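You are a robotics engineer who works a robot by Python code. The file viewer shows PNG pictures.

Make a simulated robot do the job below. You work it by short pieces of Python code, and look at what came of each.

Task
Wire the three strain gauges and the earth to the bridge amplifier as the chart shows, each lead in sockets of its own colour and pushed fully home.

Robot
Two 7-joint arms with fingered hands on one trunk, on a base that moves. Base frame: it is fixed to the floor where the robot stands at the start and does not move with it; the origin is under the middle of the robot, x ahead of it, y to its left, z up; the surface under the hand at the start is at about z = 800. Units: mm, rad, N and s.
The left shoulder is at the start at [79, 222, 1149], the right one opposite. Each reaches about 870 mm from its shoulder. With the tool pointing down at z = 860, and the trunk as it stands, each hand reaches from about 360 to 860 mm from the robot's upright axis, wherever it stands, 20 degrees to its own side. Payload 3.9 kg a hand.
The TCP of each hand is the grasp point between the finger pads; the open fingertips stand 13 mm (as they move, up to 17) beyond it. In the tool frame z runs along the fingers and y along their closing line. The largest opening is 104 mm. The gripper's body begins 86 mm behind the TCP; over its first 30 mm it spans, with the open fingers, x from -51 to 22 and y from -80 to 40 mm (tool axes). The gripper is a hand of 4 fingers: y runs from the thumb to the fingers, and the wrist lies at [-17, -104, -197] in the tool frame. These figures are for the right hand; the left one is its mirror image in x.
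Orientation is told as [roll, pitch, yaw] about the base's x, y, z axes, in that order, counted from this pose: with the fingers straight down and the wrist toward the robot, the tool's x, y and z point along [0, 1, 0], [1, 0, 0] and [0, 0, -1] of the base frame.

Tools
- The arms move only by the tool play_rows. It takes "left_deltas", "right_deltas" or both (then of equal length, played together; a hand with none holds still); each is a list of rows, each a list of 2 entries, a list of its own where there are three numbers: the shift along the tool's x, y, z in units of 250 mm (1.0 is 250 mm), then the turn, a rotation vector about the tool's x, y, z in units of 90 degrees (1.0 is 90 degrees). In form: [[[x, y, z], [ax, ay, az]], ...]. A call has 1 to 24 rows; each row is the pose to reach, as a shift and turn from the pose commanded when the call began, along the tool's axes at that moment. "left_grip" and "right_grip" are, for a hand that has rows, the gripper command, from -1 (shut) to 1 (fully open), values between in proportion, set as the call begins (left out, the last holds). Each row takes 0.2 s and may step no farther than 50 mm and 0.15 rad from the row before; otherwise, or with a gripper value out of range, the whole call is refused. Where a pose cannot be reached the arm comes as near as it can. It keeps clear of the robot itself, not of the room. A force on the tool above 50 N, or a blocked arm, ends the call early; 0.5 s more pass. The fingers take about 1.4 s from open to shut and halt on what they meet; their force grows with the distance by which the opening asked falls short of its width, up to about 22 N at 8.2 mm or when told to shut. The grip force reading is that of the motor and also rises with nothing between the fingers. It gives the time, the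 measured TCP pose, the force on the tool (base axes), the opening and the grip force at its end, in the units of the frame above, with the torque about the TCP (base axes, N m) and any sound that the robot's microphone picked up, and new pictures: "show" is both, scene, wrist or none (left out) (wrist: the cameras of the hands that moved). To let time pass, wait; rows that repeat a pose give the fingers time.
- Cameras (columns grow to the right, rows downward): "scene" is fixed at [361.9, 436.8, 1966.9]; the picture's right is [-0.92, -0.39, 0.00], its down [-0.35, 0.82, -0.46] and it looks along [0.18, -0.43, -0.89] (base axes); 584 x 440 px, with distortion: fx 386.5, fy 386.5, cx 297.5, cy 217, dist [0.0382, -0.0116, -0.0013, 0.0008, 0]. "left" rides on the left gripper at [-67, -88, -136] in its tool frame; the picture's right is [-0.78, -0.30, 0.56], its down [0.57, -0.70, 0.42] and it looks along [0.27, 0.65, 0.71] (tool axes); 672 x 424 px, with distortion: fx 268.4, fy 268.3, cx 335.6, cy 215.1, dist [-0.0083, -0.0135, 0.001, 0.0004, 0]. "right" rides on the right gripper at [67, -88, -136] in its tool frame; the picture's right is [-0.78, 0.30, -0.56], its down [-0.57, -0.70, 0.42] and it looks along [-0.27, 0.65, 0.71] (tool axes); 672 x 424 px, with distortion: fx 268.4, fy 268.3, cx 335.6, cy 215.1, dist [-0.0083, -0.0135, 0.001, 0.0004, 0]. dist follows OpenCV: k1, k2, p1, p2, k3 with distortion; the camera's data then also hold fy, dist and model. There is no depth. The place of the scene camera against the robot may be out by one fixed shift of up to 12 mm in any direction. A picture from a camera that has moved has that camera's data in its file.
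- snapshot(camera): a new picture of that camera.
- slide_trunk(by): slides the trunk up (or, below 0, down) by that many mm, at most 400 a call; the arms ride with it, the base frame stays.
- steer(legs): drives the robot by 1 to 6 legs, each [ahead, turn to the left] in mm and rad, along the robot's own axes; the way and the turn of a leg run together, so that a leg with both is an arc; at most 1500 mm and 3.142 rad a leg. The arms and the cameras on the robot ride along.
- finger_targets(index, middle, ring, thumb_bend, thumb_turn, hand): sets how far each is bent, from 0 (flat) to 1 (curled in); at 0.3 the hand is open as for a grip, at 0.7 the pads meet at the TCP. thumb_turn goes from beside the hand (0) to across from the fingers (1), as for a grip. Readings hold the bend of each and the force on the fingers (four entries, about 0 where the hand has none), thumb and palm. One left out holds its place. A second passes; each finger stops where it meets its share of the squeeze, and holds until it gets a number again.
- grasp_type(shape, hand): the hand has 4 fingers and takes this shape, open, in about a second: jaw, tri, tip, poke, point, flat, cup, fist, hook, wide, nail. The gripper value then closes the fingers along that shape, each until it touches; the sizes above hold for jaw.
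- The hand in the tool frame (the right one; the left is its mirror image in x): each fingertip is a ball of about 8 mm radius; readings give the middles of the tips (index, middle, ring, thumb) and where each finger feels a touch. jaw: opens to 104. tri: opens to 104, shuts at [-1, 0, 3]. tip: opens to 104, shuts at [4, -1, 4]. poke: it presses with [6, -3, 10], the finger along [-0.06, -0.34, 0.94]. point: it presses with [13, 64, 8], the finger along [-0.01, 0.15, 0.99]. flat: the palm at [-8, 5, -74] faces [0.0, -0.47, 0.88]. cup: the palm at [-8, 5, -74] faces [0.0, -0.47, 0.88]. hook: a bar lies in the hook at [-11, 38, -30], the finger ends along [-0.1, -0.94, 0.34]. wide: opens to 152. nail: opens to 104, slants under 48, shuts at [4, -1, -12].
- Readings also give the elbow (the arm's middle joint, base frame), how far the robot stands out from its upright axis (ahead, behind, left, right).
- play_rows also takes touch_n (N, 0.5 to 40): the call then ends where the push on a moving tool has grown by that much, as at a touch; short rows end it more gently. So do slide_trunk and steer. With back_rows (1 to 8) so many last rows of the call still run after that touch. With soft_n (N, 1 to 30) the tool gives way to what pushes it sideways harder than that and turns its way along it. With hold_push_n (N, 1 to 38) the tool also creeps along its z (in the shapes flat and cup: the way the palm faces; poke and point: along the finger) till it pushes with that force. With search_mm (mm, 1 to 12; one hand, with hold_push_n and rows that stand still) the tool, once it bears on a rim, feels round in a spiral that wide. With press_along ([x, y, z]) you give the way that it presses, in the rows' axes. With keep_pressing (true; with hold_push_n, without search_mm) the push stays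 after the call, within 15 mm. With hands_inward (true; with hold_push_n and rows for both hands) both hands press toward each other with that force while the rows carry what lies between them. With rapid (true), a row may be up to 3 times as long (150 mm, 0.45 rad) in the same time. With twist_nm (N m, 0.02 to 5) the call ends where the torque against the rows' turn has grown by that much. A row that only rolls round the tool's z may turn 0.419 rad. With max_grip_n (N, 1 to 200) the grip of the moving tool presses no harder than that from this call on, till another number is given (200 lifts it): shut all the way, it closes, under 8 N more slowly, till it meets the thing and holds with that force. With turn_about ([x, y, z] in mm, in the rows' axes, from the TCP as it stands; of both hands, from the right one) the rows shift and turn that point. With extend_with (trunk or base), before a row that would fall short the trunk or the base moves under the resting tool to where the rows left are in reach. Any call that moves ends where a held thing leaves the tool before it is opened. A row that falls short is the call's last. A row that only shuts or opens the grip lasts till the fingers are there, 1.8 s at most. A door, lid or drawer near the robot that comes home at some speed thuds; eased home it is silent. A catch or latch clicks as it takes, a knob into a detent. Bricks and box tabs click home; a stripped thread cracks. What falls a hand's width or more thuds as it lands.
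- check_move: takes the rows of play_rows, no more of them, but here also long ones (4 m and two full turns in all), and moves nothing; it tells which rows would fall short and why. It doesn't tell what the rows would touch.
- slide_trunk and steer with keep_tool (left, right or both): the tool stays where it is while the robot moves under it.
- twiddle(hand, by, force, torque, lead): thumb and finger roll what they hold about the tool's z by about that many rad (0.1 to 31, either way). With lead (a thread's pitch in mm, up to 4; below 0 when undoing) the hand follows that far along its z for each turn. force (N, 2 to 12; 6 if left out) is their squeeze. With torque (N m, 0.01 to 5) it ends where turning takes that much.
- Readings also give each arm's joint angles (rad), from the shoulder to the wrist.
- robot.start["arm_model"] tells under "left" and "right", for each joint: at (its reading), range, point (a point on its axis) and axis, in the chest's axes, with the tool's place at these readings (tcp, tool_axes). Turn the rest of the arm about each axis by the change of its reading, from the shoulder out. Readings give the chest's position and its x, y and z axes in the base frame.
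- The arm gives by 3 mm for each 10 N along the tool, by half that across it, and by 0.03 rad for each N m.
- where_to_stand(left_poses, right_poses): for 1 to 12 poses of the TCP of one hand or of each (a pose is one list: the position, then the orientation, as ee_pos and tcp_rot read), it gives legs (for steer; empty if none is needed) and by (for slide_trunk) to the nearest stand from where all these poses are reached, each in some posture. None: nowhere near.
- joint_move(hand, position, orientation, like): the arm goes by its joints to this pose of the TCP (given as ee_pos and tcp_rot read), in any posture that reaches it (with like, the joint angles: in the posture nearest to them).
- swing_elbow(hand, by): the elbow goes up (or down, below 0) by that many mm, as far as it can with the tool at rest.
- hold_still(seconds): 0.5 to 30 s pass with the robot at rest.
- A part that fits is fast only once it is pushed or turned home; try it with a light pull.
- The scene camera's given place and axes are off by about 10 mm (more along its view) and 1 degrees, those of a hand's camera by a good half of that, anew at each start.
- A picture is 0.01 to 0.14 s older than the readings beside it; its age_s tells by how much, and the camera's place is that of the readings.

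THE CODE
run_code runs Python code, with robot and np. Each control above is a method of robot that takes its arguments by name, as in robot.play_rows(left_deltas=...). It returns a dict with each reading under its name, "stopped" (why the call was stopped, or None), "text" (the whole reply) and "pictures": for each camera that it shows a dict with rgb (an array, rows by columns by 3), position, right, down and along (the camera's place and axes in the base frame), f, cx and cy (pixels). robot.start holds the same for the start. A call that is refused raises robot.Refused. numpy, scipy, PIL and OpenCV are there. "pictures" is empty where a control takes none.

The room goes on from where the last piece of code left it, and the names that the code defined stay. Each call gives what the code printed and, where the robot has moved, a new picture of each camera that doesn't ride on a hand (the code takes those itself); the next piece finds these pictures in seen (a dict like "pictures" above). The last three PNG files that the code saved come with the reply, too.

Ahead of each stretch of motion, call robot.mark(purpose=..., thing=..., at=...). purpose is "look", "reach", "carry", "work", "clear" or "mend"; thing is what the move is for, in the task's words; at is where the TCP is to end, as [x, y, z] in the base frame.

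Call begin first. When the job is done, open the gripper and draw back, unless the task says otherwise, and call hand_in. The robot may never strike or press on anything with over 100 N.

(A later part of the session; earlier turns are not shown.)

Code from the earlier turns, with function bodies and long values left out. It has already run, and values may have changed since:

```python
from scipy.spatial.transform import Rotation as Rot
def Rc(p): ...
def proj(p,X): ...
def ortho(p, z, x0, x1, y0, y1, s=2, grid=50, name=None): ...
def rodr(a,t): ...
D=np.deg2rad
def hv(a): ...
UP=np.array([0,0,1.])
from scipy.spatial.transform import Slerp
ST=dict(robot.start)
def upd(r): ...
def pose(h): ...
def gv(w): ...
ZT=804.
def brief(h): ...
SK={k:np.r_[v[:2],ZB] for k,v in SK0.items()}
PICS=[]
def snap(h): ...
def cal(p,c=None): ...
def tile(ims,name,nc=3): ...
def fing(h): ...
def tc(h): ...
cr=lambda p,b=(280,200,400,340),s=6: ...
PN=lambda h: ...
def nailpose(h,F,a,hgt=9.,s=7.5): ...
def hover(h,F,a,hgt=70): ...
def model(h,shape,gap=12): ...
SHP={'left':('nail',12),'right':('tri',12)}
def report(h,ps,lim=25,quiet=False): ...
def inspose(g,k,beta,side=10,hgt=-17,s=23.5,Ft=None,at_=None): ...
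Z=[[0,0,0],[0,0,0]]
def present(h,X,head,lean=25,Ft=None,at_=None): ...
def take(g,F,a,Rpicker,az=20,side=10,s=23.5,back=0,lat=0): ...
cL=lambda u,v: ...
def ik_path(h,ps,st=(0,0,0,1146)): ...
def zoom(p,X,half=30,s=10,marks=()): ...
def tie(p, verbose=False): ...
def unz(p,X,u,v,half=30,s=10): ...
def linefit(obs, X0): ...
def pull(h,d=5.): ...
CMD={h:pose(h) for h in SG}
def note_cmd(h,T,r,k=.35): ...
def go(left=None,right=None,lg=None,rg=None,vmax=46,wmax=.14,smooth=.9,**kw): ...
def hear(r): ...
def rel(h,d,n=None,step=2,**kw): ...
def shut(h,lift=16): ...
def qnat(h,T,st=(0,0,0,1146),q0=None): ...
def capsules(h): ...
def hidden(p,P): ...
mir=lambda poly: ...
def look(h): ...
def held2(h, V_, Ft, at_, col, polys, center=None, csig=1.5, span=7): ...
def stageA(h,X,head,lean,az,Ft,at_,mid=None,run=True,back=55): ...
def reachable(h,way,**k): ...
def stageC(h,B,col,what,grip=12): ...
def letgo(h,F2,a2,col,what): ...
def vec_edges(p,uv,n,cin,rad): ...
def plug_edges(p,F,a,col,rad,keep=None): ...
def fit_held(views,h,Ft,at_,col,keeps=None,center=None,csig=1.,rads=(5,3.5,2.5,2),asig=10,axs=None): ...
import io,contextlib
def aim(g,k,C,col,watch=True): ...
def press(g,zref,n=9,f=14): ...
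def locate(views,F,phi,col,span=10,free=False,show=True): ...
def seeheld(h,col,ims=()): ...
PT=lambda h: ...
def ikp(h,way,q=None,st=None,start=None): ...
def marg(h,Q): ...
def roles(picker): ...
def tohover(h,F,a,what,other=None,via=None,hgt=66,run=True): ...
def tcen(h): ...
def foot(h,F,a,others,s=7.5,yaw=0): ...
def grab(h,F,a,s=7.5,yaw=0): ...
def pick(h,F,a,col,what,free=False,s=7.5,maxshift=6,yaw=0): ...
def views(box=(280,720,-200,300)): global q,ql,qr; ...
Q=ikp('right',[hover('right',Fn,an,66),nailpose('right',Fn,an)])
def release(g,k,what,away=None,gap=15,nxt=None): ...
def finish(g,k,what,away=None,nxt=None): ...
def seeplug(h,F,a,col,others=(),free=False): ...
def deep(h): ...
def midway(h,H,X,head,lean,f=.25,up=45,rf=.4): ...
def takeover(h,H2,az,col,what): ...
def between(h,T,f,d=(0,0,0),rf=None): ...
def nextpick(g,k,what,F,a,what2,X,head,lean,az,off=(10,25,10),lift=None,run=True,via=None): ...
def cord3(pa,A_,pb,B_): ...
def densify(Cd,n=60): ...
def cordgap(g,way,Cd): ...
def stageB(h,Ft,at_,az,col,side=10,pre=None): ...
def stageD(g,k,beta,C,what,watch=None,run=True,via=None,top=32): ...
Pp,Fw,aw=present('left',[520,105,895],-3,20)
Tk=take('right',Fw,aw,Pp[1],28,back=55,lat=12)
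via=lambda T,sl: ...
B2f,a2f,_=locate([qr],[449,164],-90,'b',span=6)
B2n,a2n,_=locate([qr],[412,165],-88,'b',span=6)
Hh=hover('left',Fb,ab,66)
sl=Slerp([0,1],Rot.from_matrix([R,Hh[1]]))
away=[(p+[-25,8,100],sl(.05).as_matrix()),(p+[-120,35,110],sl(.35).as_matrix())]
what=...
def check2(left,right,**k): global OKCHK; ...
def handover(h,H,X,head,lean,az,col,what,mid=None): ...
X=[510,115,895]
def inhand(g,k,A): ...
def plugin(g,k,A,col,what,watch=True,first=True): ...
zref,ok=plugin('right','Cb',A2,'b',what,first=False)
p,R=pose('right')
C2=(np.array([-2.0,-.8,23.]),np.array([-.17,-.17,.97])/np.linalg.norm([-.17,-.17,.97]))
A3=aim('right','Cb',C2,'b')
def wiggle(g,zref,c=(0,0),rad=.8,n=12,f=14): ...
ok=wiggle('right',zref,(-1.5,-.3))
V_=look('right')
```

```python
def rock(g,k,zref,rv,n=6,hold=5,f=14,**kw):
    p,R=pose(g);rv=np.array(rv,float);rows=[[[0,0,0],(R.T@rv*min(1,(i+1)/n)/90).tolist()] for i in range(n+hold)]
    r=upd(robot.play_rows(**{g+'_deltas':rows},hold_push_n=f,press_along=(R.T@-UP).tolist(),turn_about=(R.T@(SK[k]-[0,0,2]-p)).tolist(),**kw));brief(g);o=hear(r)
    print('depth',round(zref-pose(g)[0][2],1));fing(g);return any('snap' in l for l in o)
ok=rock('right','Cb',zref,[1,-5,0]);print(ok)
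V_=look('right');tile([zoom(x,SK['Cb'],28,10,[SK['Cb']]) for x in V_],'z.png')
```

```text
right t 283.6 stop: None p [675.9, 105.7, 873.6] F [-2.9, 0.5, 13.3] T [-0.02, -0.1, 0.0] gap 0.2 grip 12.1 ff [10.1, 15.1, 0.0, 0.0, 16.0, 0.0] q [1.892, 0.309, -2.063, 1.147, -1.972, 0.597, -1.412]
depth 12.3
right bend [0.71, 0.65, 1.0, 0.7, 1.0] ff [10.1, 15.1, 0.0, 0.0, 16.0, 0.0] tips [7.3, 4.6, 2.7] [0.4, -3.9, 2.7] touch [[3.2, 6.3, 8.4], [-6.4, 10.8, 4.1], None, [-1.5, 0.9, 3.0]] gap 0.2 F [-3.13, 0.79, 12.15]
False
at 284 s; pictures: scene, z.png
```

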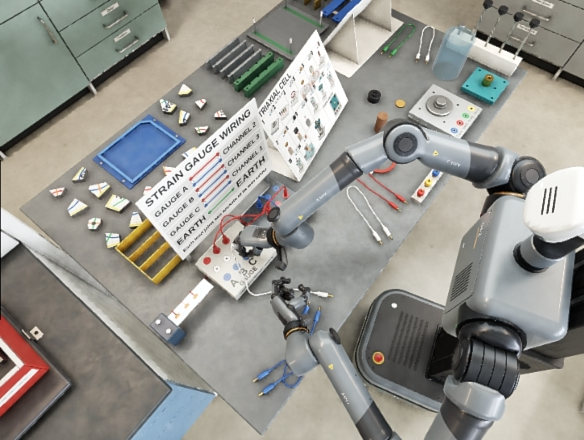

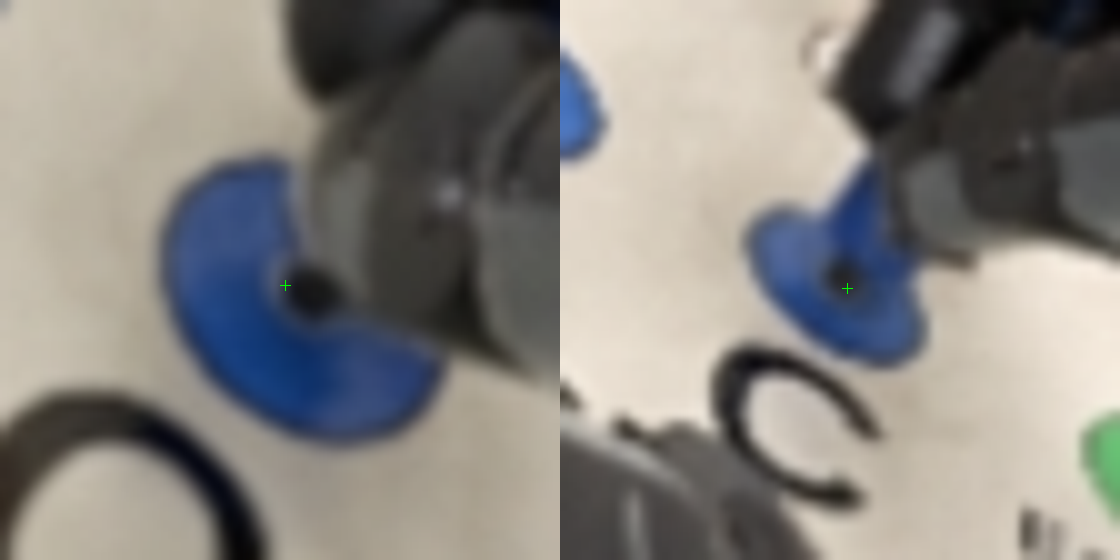

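```python
q=snap('scene')
tile([zoom(V_[0],SK['Cb']+[20,-5,30],80,5,[]),zoom(V_[1],SK['Cb']+[20,-5,30],57,7,[]),zoom(q,SK['Cb']+[20,-5,30],28,14,[SK['Cb'],SK['Cw'],SK['Cw']+[0,0,45]])],'z.png',3)
p,R=pose('right');Xm,N=model('right',*SHP['right']);Xw=Xm[:,:3]@R.T+p
for x,r_,n in zip(Xw,Xm[:,3],N):
    if x[2]<935: print(n,(x-SK['Cb']).round(0),r_,'to Cw axis',round(np.linalg.norm(x[:2]-SK['Cw'][:2])-r_,1))
print(ST['right_finger forces'],R.T@-UP)
```

```text
itip [ 4.  8. 29.] 7.75 to Cw axis 33.2
idip [12.  7. 47.] 9.5 to Cw axis 24.8
ipip [15.  5. 71.] 10.0 to Cw axis 20.2
ttip [-15.  -0.  24.] 7.75 to Cw axis 49.1
tip_ [-25.  -4.  43.] 11.0 to Cw axis 54.7
tmcp [-47. -10.  69.] 15.0 to Cw axis 72.4
mtip [  6. -10.  26.] 7.75 to Cw axis 27.2
mdip [ 13. -13.  44.] 9.5 to Cw axis 18.2
mpip [ 17. -16.  67.] 10.0 to Cw axis 14.2
tn [-17.   1.  15.] 2.0 to Cw axis 56.8
tn1 [-17.   6.  16.] 2.0 to Cw axis 58.3
tn2 [-16.  -4.  14.] 2.0 to Cw axis 55.6
in [ 5.  9. 23.] 2.5 to Cw axis 38.6
mn [ 6. -9. 20.] 2.5 to Cw axis 32.1
rpip [ 14. -39.  68.] 10.0 to Cw axis 28.6
rdip [ -9. -37.  61.] 9.0 to Cw axis 47.4
[10.1, 15.1, 0.0, 0.0, 16.0, 0.0] [-0.16 -0.23  0.96]
at 284 s; pictures: none, as the robot has not moved
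```

```python
tile([zoom(V_[0],SK['Cb']+[20,-5,30],80,4,[]),zoom(V_[1],SK['Cb']+[20,-5,30],53,6,[]),zoom(q,SK['Cb']+[20,-5,30],28,11,[SK['Cb'],SK['Cw'],SK['Cw']+[0,0,45]])],'o.png',2)
```

```text
at 284 s; pictures: o.png
```

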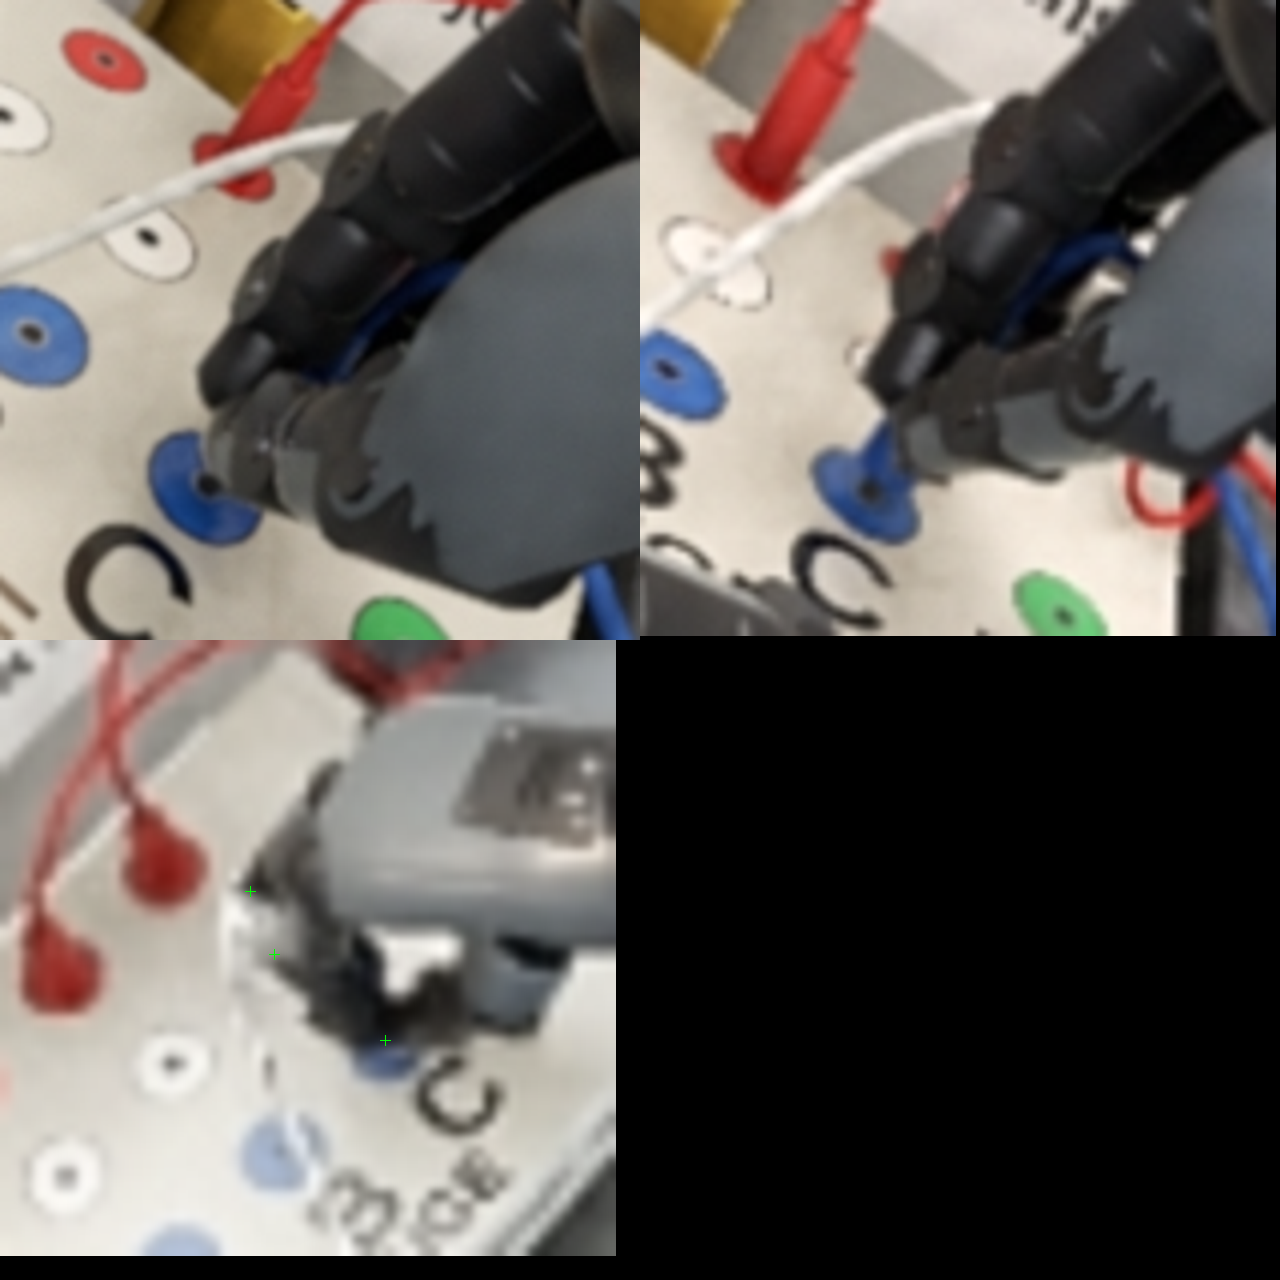

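```python
CN={'right':(np.array([-2.9,1.3,28.5]),np.array([.02,-.08,1])/np.linalg.norm([.02,-.08,1])),'left':(np.array([2.5,-1.,27.5]),np.array([.06,-.1,1])/np.linalg.norm([.06,-.1,1]))}
robot.mark(purpose='mend',thing=what,at=(SK['Cb']+[0,0,33]).tolist())
p,R=pose('right')
r=upd(robot.play_rows(right_deltas=[[(R.T@np.array(d)/250).tolist(),[0,0,0]] for d in ((-1,0,6),(-1.5,0,9))]));brief('right')
r=upd(robot.play_rows(right_deltas=[Z],right_grip=gv(17)));fing('right');CMD['right']=pose('right')
T=inspose('right','Cb',18,hgt=-11,Ft=CN['right'][0],at_=CN['right'][1])
go(right=[T],vmax=5,wmax=.05)
A=aim('right','Cb',CN['right'],'b');fing('right')
```

```text
right t 284.2 stop: None p [675.4, 105.6, 874.1] F [-0.6, 1.6, 2.1] T [-0.01, -0.03, 0.04] gap 0.2 grip 12.0 ff [11.9, 15.7, 0.0, 0.0, 13.1, 0.0] q [1.897, 0.316, -2.061, 1.159, -1.96, 0.6, -1.424]
right bend [0.63, 0.63, 0.95, 0.64, 1.0] ff [0.4, 0.1, 0.0, 0.0, 0.0, 0.0] tips [7.9, 17.5, 4.4] [-0.2, -17.5, 2.5] touch [[4.4, 12.5, 1.9], None, None, None] gap 17.0 F [-0.6, 0.98, 0.45]
right t 287.1 stop: None p [676.8, 109.1, 876.2] F [0.1, -1.7, -0.3] T [0.0, -0.01, -0.05] gap 15.0 grip 0.0 ff [0.1, 0.0, 0.1, 0.1, 0.1, 0.0] q [1.836, 0.234, -1.979, 0.923, -1.653, 0.785, -1.902]
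   err [-0.85 -0.5  -2.06] [ 0.46 -0.16  0.19]
sockets used [6, 9]
held F [-4.26  6.18 29.07] a [-0.07  0.06  1.  ] tip [-5.39  7.22 46.  ] theta 86.2 side 3.5 grip s 24.2
tip - socket [  6.62  -2.62 -12.5 ] axis [ 0.15 -0.07 -0.99]
right bend [0.64, 0.63, 0.95, 0.64, 1.0] ff [0.1, 0.0, 0.1, 0.1, 0.1, 0.0] tips [8.0, 15.8, 4.7] [-0.2, -17.5, 2.5] touch [[4.4, 12.5, 1.9], None, None, None] gap 15.0 F [-0.6, 0.98, 0.45]
at 287 s; pictures: scene, o.png
```

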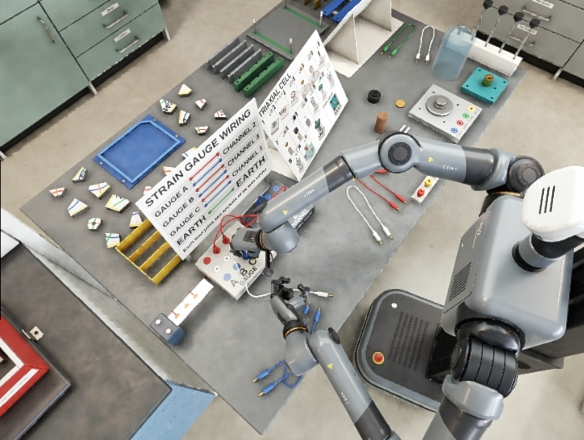

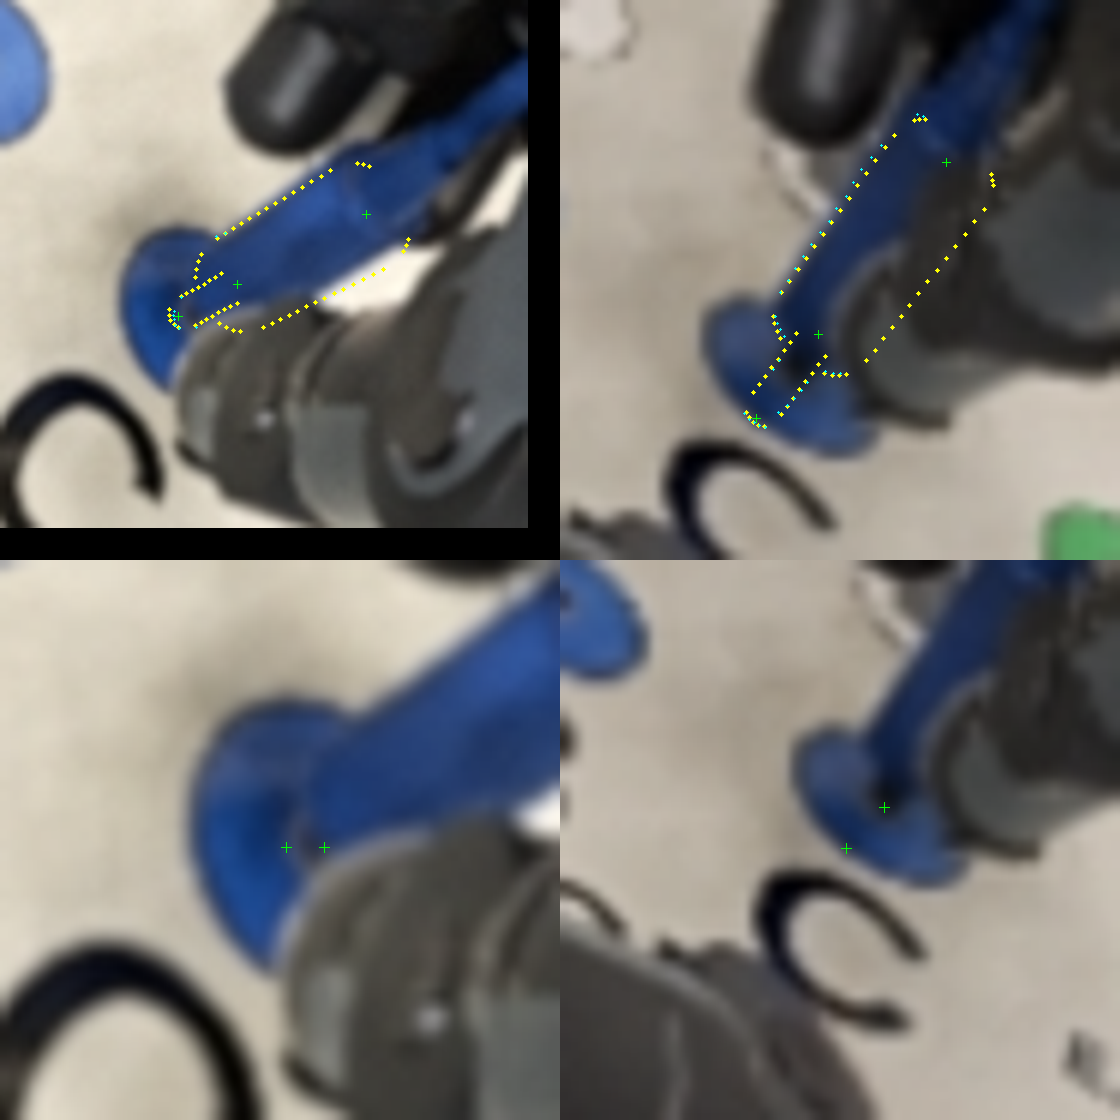

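```python
def truetool(g,Vt):
    p,R=pose(g);own0=cal(Vt);Rr=Rc(Vt)@Rc(own0).T
    return np.array(Vt['position'])+Rr@(p-own0['position']),Rr@R
pt,Rt=truetool('right',A[2][0]);print(pt-pose('right')[0])
Gp=SK['Cb']+[0,0,5.5+24];g_=Rt.T@(Gp-pt);print('grip point in tool',g_,'axis',Rt.T@-UP)
tile([zoom(x,SK['Cb']+[0,0,22],42,8,[SK['Cb'],SK['Cb']+[0,0,5.5],SK['Cb']+[0,0,35.5],SK['Cb']+[0,0,48]]) for x in A[2]],'p.png')
```

```text
[ 0.98  0.28 -0.36]
grip point in tool [-3.22  3.23  2.64] axis [ 0.01 -0.08  1.  ]
at 287 s; pictures: p.png
```

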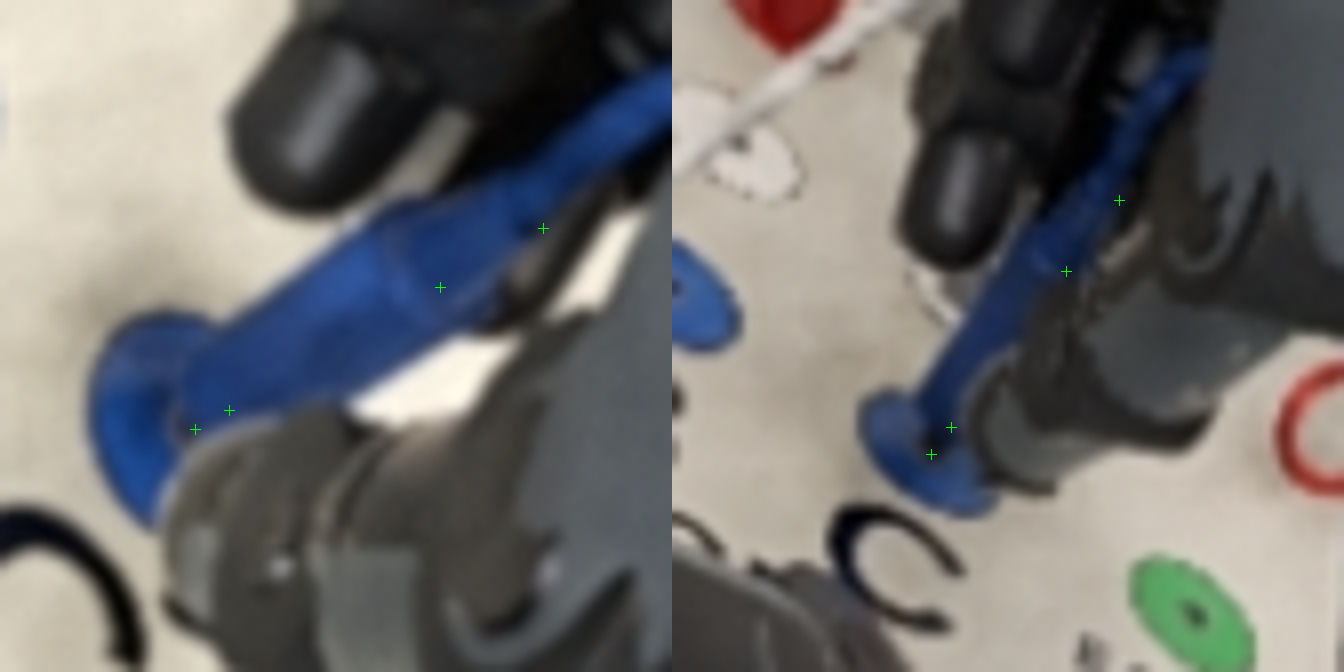

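```python
R=pose('right')[1];row=[(R.T@np.array([0,-.3,1.])/250).tolist(),[0,0,0]]
r=upd(robot.play_rows(right_deltas=[row]*8,right_grip=-1,max_grip_n=12));fing('right');brief('right')
if ST['right_finger forces'][4]<5: r=upd(robot.hold_still(seconds=.5));fing('right')
zref=pose('right')[0][2]+11
robot.mark(purpose='work',thing=what,at=[*pose('right')[0][:2],zref-17])
ok=press('right',zref);print(ok)
V_=look('right');tile([zoom(x,SK['Cb']+[0,0,10],35,8,[SK['Cb']]) for x in V_],'o.png')
```

```text
right bend [0.7, 0.68, 1.0, 0.7, 1.0] ff [4.5, 6.9, 0.0, 0.0, 9.5, 0.0] tips [7.1, 6.6, 3.9] [0.2, -10.1, 2.6] touch [[2.9, 3.8, 4.0], [-7.1, 5.7, 3.6], None, [-1.3, -4.5, 3.4]] gap 0.0 F [0.91, -0.4, 0.1]
right t 289.0 stop: None p [677.3, 109.5, 877.2] F [1.3, -0.5, 0.1] T [0.01, -0.04, -0.01] gap 0.0 grip 8.1 ff [4.5, 6.9, 0.0, 0.0, 9.5, 0.0] q [1.838, 0.236, -1.979, 0.927, -1.655, 0.784, -1.901]
right t 291.0 stop: None p [679.4, 108.9, 869.4] F [1.3, 0.0, 11.0] T [-0.04, -0.06, 0.01] gap 0.0 grip 12.1 ff [7.3, 10.8, 0.1, 0.0, 14.0, 0.0] q [1.822, 0.22, -1.988, 0.908, -1.67, 0.773, -1.888]
  !! ['heard: snap']
depth 18.8
right bend [0.7, 0.68, 1.0, 0.7, 1.0] ff [7.3, 10.8, 0.1, 0.0, 14.0, 0.0] tips [6.8, 6.1, 4.1] [0.2, -10.1, 2.6] touch [[2.6, 3.7, 4.2], [-7.1, 6.4, 4.1], None, [-1.9, -4.0, 3.2]] gap 0.0 F [0.67, -0.59, 8.94]
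True
at 291 s; pictures: scene, o.png
```

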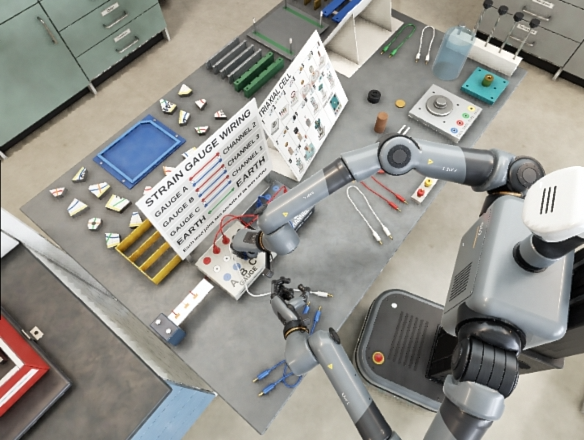

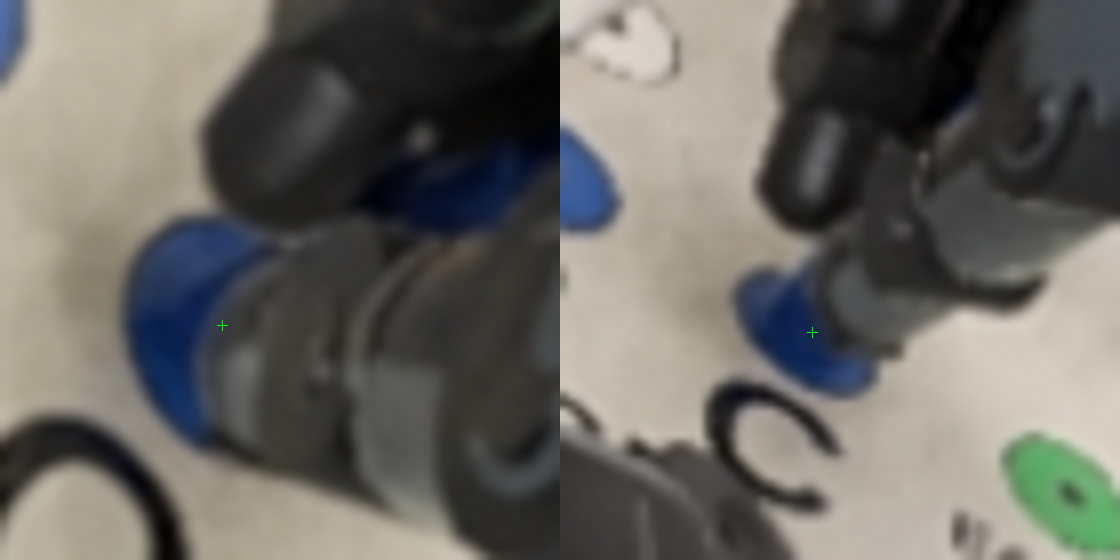

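```python
print(len(PICS),[(i,p['cam']) for i,p in enumerate(PICS)][-5:])
best=[]
for i,p in enumerate(PICS):
    if p['cam']=='scene': continue
    c=cal(p) if 'vec' not in p else p
    Xc=np.array([430,310,ZT]);v=Xc-c['position']
    if v@c['along']>0:
        uv=proj(c,Xc)
        if 30<uv[0]<640 and 30<uv[1]<400: best.append((round(np.linalg.norm(v)),i,p['cam'],uv.round()))
print(sorted(best,key=lambda x:x[0])[:12])
```

```text
173 [(168, 'scene'), (169, 'right'), (170, 'left'), (171, 'right'), (172, 'left')]
[(233, 143, 'left', array([ 92., 357.])), (233, 145, 'left', array([ 94., 356.])), (233, 154, 'left', array([ 97., 353.])), (233, 156, 'left', array([ 97., 352.])), (234, 152, 'left', array([ 94., 354.])), (234, 163, 'left', array([101., 351.])), (234, 165, 'left', array([ 85., 359.])), (234, 167, 'left', array([ 80., 361.])), (234, 170, 'left', array([ 99., 354.])), (234, 172, 'left', array([ 91., 355.])), (235, 147, 'left', array([ 97., 354.])), (235, 150, 'left', array([ 96., 354.]))]
at 291 s; pictures: none, as the robot has not moved
```

```python
best=[]
for i,p in enumerate(PICS):
    c=cal(p) if 'vec' not in p else p
    Xc=np.array([[430,330,ZT],[380,270,ZT],[450,370,ZT]]);v=Xc-c['position']
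    if (v@c['along']>0).all():
        uv=proj(c,Xc)
        if (uv[:,0]>3).all() and (uv[:,0]<668).all() and (uv[:,1]>3).all() and (uv[:,1]<420).all():
            if p['cam']=='right' and (uv[:,0]<320).all() or p['cam']=='left' and ((uv[:,0]>360)|(uv[:,1]<120)).all(): best.append((round(np.linalg.norm(v[0])),i,p['cam']))
best.sort(); print(best[:30])
```

```text
[(350, 142, 'right'), (351, 141, 'right'), (361, 69, 'right'), (362, 70, 'right'), (366, 34, 'right'), (367, 30, 'right'), (367, 32, 'right'), (402, 139, 'right'), (408, 28, 'right'), (536, 2, 'right'), (536, 12, 'right'), (536, 15, 'right'), (536, 21, 'right')]
at 291 s; pictures: none, as the robot has not moved
```

```python
ims=[ortho(cal(PICS[i]) if 'vec' not in PICS[i] else PICS[i],ZT+3,320,530,140,460,3,0) for i in (142,69,139)]
tile(ims+[cr(PICS[69],(0,200,240,424),3)],'o.png',2)
```

```text
at 291 s; pictures: o.png
```

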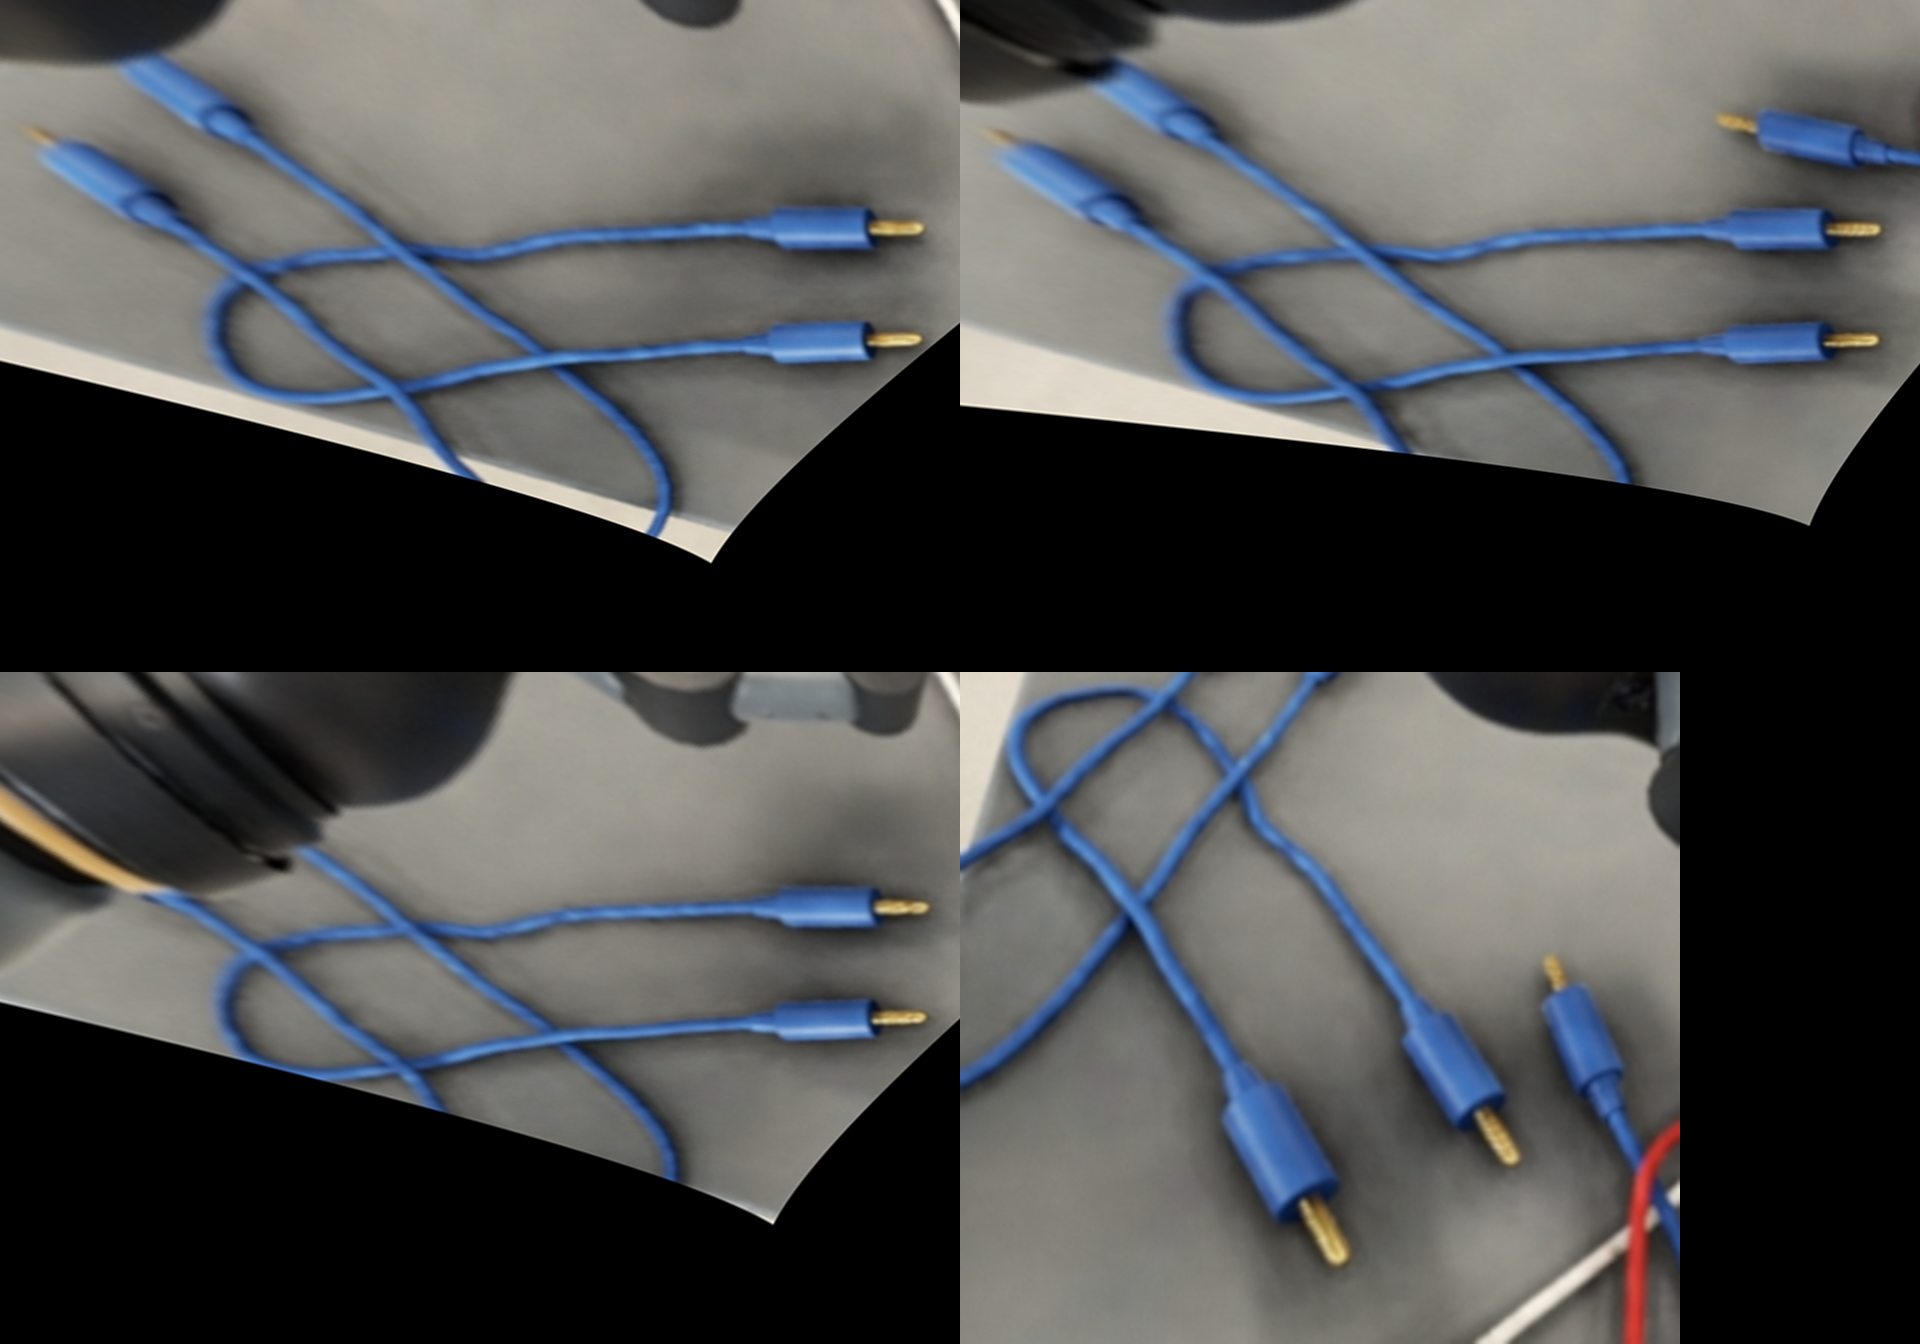

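```python
def foot(h,F,a,others,s=7.5,yaw=0):
    p,R=nailpose(h,F,a,9,s);Xm,N=model(h,'nail',23)
    if yaw: G=p+R@PN(h);R=rodr(UP,D(yaw))@R;p=G-R@PN(h)
    X_=Xm[:,:3]@R.T+p;out=[]
    for F2,a2 in others:
        t=np.clip((X_-F2)@a2,-30,0);d=np.linalg.norm(X_-(F2+t[:,None]*a2),axis=1)-6-Xm[:,3]
        t=np.clip((X_-F2)@a2,-45,15);d=np.minimum(d,np.linalg.norm(X_-(F2+t[:,None]*a2),axis=1)-2.5-Xm[:,3]);out.append((round(float(d.min()),1),N[d.argmin()]))
    print('footprint',out);return out
q=snap('scene');Fw1a,aw1a,i1=locate([q],[408,113],-168,'w',span=4);tile(i1,'o.png')
for yaw in (0,10,20): foot('right',Fw1a,aw1a,[(B2f,a2f),(B2n,a2n)],yaw=yaw)
X=[500,20,905];Pp,Fw,aw=present('right',X,-3,37);Tk=take('left',Fw,aw,Pp[1],32,back=55,lat=12)
p,R=CMD['right'];Hh=hover('right',Fw1a,aw1a,66);sl=Slerp([0,1],Rot.from_matrix([R,Hh[1]]))
away=[(p+[-20,-5,100],sl(.03).as_matrix()),(p+[-80,-50,125],sl(.2).as_matrix())]
Q=ikp('right',away+[Hh,nailpose('right',Fw1a,aw1a)]);print(marg('right',Q),Q[-1],Tk[0])
```

```text
plug [408.67 111.72 805.17] phi -166.5 tilt -0.0 q 0.98
Traceback (most recent call last):
  File "code138", line 11, in <module>
    for yaw in (0,10,20): foot('right',Fw1a,aw1a,[(B2f,a2f),(B2n,a2n)],yaw=yaw)
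                          ~~~~^^^^^^^^^^^^^^^^^^^^^^^^^^^^^^^^^^^^^^^^^^^^^^^^^
  File "code138", line 3, in foot
    p,R=nailpose(h,F,a,9,s);Xm,N=model(h,'nail',23)
                                 ~~~~~^^^^^^^^^^^^^
  File "code31", line 23, in model
    X=np.array(X+COMMON,float);X[:,0]*=SG[h];return X,N+CN
                                                      ~^~~
TypeError: can only concatenate list (not "dict") to list
at 291 s; pictures: o.png
```

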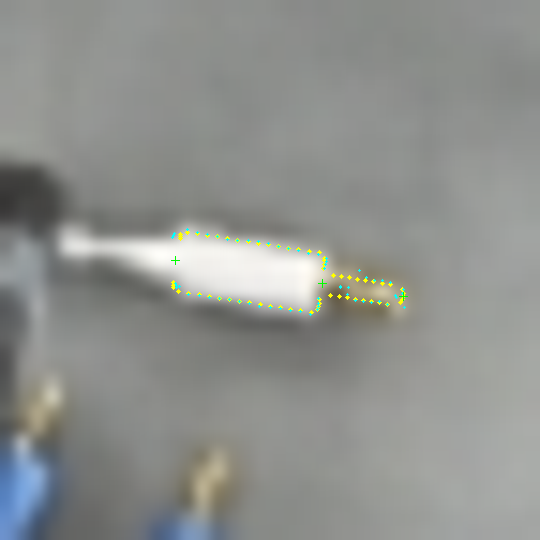

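```python
NOM=CN
CN='imcp mmcp rmcp tbase palm1 palm2 palm3 flange w1 wrist cam arm rpip rdip'.split()
for yaw in (0,10,20): foot('right',Fw1a,aw1a,[(B2f,a2f),(B2n,a2n)],yaw=yaw)
X=[500,20,905];Pp,Fw,aw=present('right',X,-3,37);Tk=take('left',Fw,aw,Pp[1],32,back=55,lat=12)
p,R=CMD['right'];Hh=hover('right',Fw1a,aw1a,66);sl=Slerp([0,1],Rot.from_matrix([R,Hh[1]]))
away=[(p+[-20,-5,100],sl(.03).as_matrix()),(p+[-80,-50,125],sl(.2).as_matrix())]
Q=ikp('right',away+[Hh,nailpose('right',Fw1a,aw1a)]);print(marg('right',Q),Q[-1],Tk[0])
print(PT('right'))
```

```text
footprint [(29.8, 'tip_'), (-0.7, 'tip_')]
footprint [(36.2, 'tip_'), (3.7, 'tip_')]
footprint [(42.6, 'ttip'), (9.2, 'tip_')]
m0.28(j2) |q6|min 0.83 e0 [ 1.87 -0.12 -2.05  1.03 -1.12  1.56 -0.3   0.  ] [506.61  76.82 964.93]
[-2.   1.3  4. ]
at 291 s; pictures: none, as the robot has not moved
```

```python
if finish('right','Cb',what,away):
    what='white lead, second plug';robot.mark(purpose='reach',thing=what,at=nailpose('right',Fw1a,aw1a)[0].tolist())
    roles('right');wait=(Tk[0]+[20,185,10],Tk[1])
    tohover('right',Fw1a,hv(-160),what,other=[wait],run=False)
    if OKCHK:
        tohover('right',Fw1a,hv(-160),what,other=[wait])
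        F1,a1=seeplug('right',Fw1a,aw1a,'w',[(B2f,a2f),(B2n,a2n)])
```

```text
pull: rose 4.2 F [1.11, -0.56, -2.51]
CHECK THE SEAT
at 294 s; pictures: scene
```

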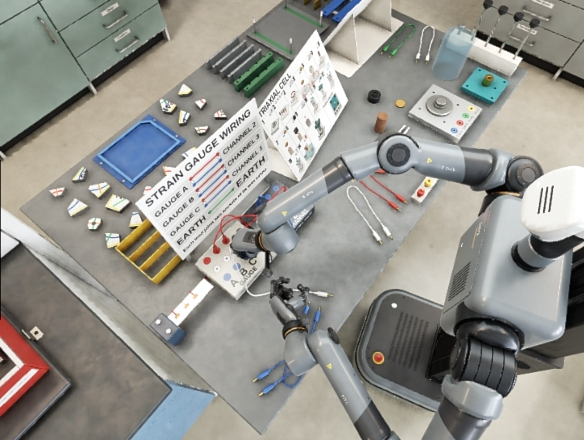

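```python
V2=look('right');fing('right');brief('right')
with contextlib.redirect_stdout(io.StringIO()): Vt=[tie(x) for x in V2];Vo=[tie(x) for x in V_]
mk=[SK['Cb'],SK['Cb']+[0,0,30]]
tile([zoom(Vo[1],SK['Cb']+[0,0,10],22,14,mk),zoom(Vt[1],SK['Cb']+[0,0,10],22,14,mk),zoom(Vo[0],SK['Cb']+[0,0,15],34,9,mk),zoom(Vt[0],SK['Cb']+[0,0,15],34,9,mk)],'o.png',2)
```

```text
right bend [0.7, 0.67, 1.0, 0.7, 1.0] ff [6.7, 9.4, 0.0, 0.0, 10.3, 0.1] tips [7.8, 6.6, 4.0] [0.2, -10.1, 2.6] touch [[2.5, 3.9, 4.3], [-7.2, 7.0, 5.1], None, [-1.3, -3.8, 2.9]] gap 0.0 F [1.11, -0.56, -2.51]
right t 294.1 stop: None p [679.0, 109.9, 873.6] F [0.7, -1.0, -3.0] T [0.0, 0.02, -0.04] gap 0.0 grip 12.6 ff [6.7, 9.4, 0.0, 0.0, 10.3, 0.1] q [1.829, 0.229, -1.981, 0.92, -1.66, 0.784, -1.897]
at 294 s; pictures: o.png
```

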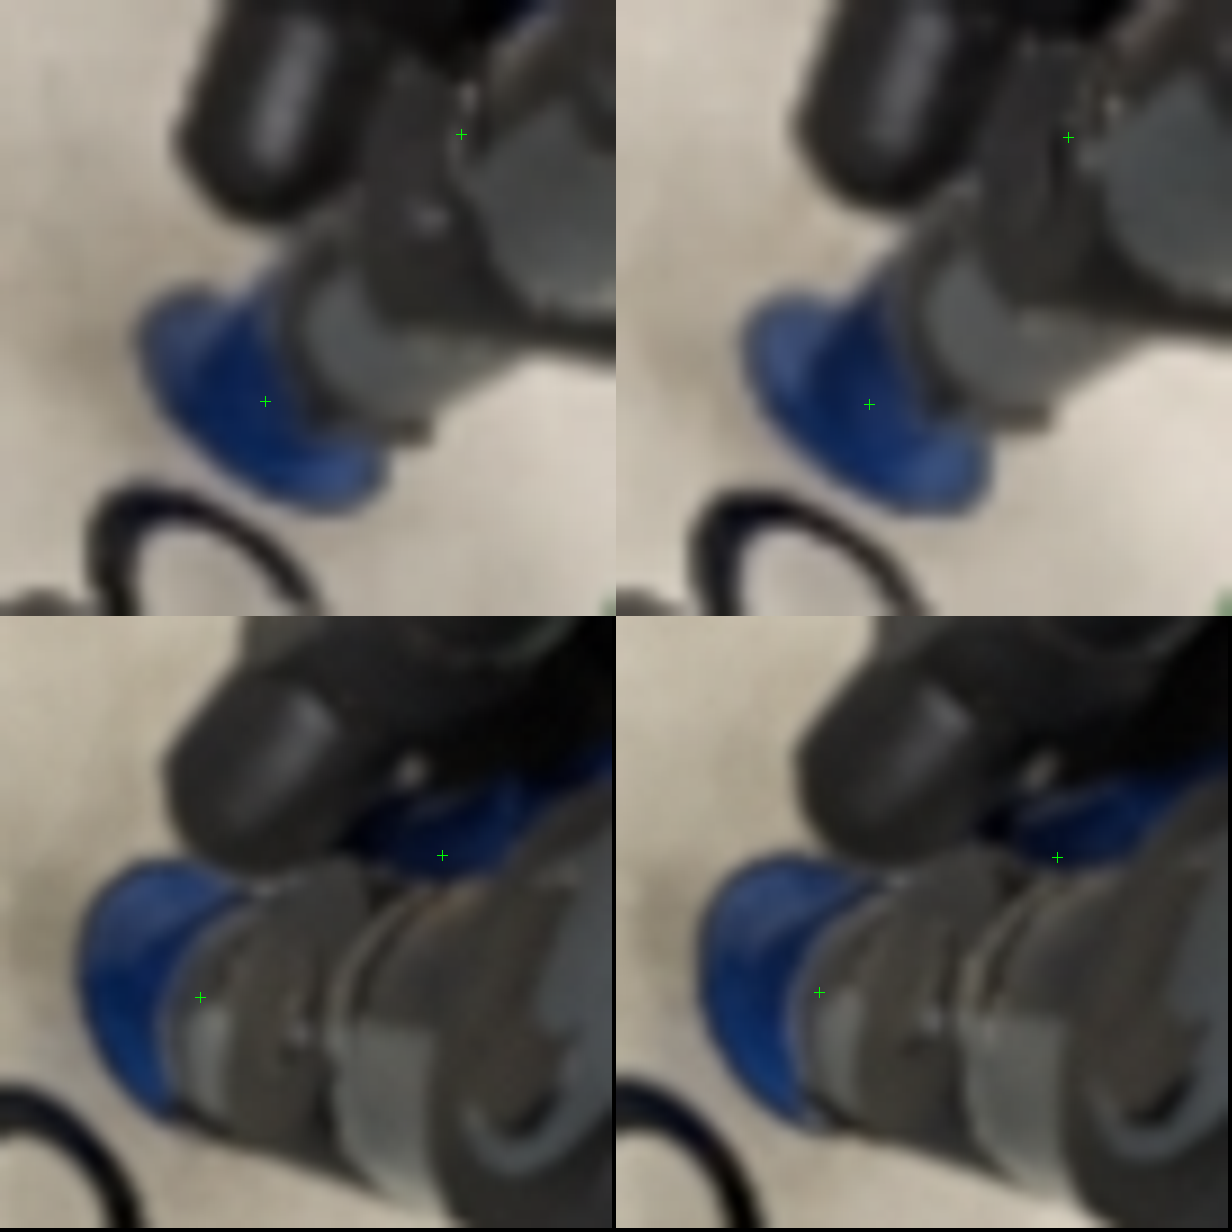

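```python
robot.mark(purpose='work',thing=what,at=[*pose('right')[0][:2],zref-18])
ok=press('right',zref,n=10,f=15);print(ok)
V3=look('right')
with contextlib.redirect_stdout(io.StringIO()): Vt3=[tie(x) for x in V3]
tile([zoom(Vo[1],SK['Cb']+[0,0,10],22,14,mk),zoom(Vt3[1],SK['Cb']+[0,0,10],22,14,mk),zoom(Vo[0],SK['Cb']+[0,0,15],34,9,mk),zoom(Vt3[0],SK['Cb']+[0,0,15],34,9,mk)],'o.png',2)
```

```text
right t 296.3 stop: None p [679.6, 108.8, 869.6] F [-0.2, -1.6, 13.5] T [-0.04, -0.04, 0.01] gap 0.0 grip 11.5 ff [8.3, 13.2, 0.0, 0.0, 14.6, 0.0] q [1.817, 0.215, -1.983, 0.895, -1.667, 0.778, -1.895]
depth 18.6
right bend [0.7, 0.68, 1.0, 0.7, 1.0] ff [8.3, 13.2, 0.0, 0.0, 14.6, 0.0] tips [6.8, 5.8, 3.7] [-0.2, -8.7, 2.6] touch [[3.0, 4.0, 4.6], [-7.4, 6.5, 4.0], None, [-2.3, -4.6, 3.3]] gap 0.0 F [-0.01, -0.98, 11.22]
False
at 296 s; pictures: scene, o.png
```

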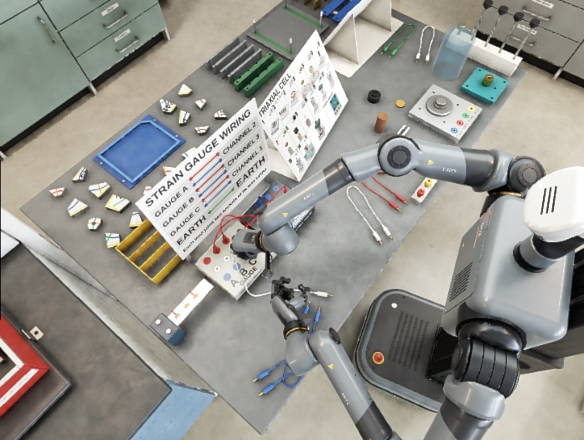

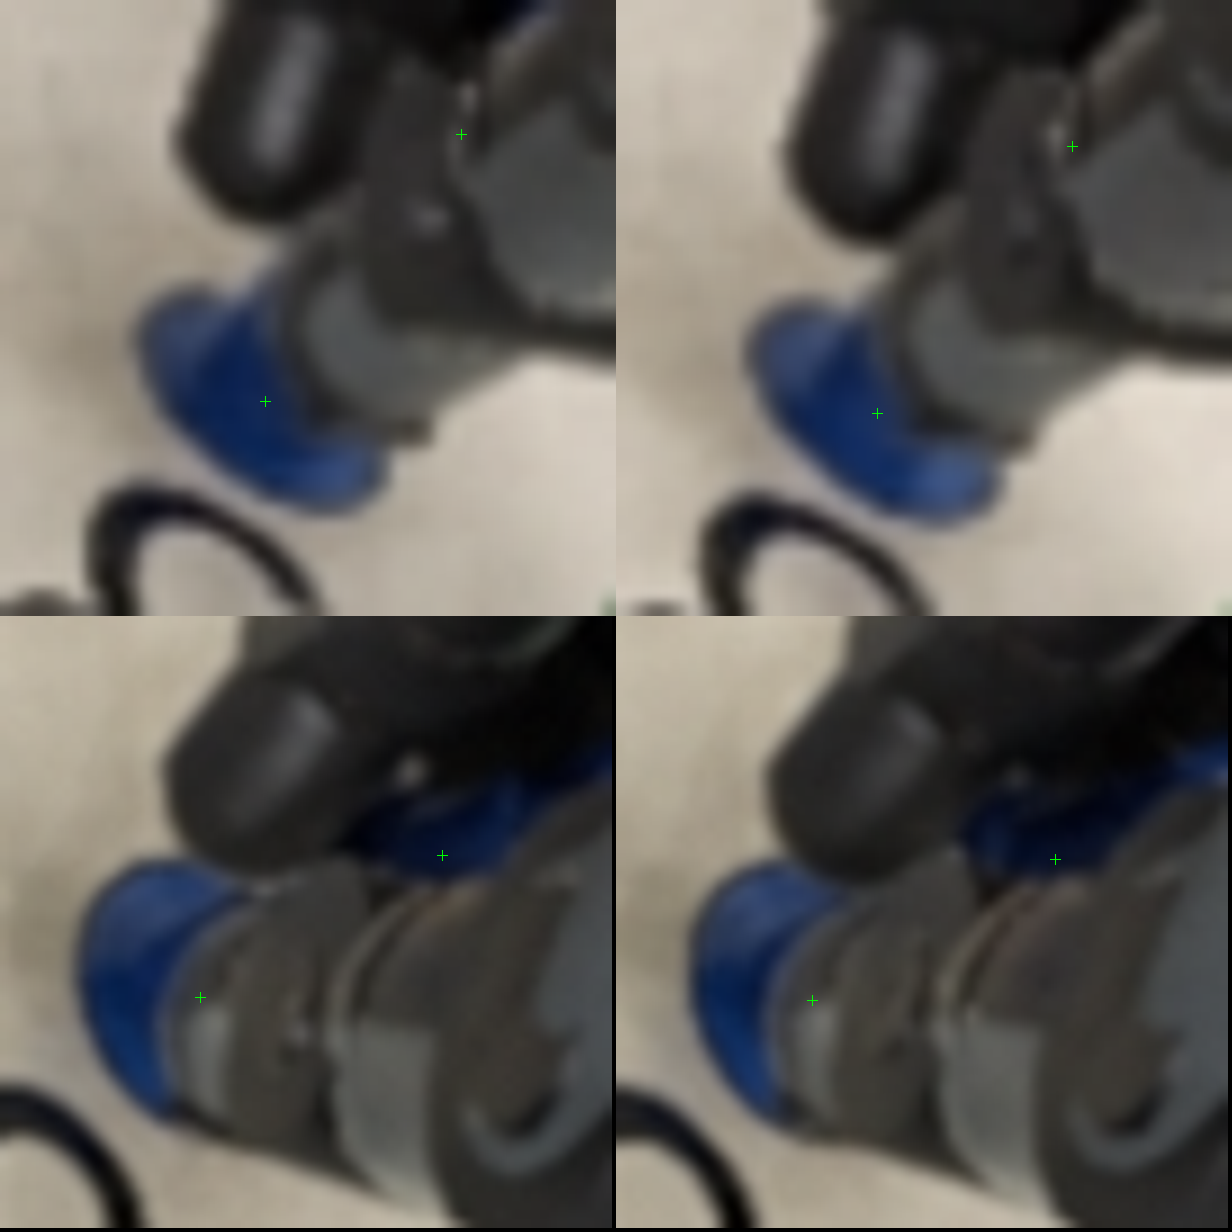

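```python
def pulltest(h,target=-2.0):
    Fz=(ST[h+'_contact_force'][2]+max(ST[h+'_contact_force'][2],ST[h+'_mean force'][2]))/2;z=pose(h)[0][2];u=(pose(h)[1].T@UP/250)
    d=.47*Fz;r=upd(robot.play_rows(**{h+'_deltas':[[(u*d*f).tolist(),[0,0,0]] for f in (.5,1,1,1)]}));Fm=ST[h+'_mean force'][2];print('  eased',round(d,1),'F',Fm,'rose',round(pose(h)[0][2]-z,1))
    for i in range(2):
        if Fm<target+.8: break
        d2=.5*(Fm-target);r=upd(robot.play_rows(**{h+'_deltas':[[(u*d2).tolist(),[0,0,0]]]*3}));Fm=ST[h+'_mean force'][2];print('  pulled',round(d2,1),'F',Fm,'rose',round(pose(h)[0][2]-z,1))
    hear(r);return Fm<-.8 and pose(h)[0][2]-z<1.9
def finish(g,k,what,away=None,nxt=None,test=True):
    if test and not pulltest(g): print('CHECK THE SEAT');return False
    return release(g,k,what,away,nxt=nxt)
print(pulltest('right'))
```

```text
eased 6.3 F 6.31 rose 0.4
  pulled 4.2 F 2.22 rose -0.3
  pulled 2.1 F 0.2 rose -0.1
False
at 299 s; pictures: scene
```

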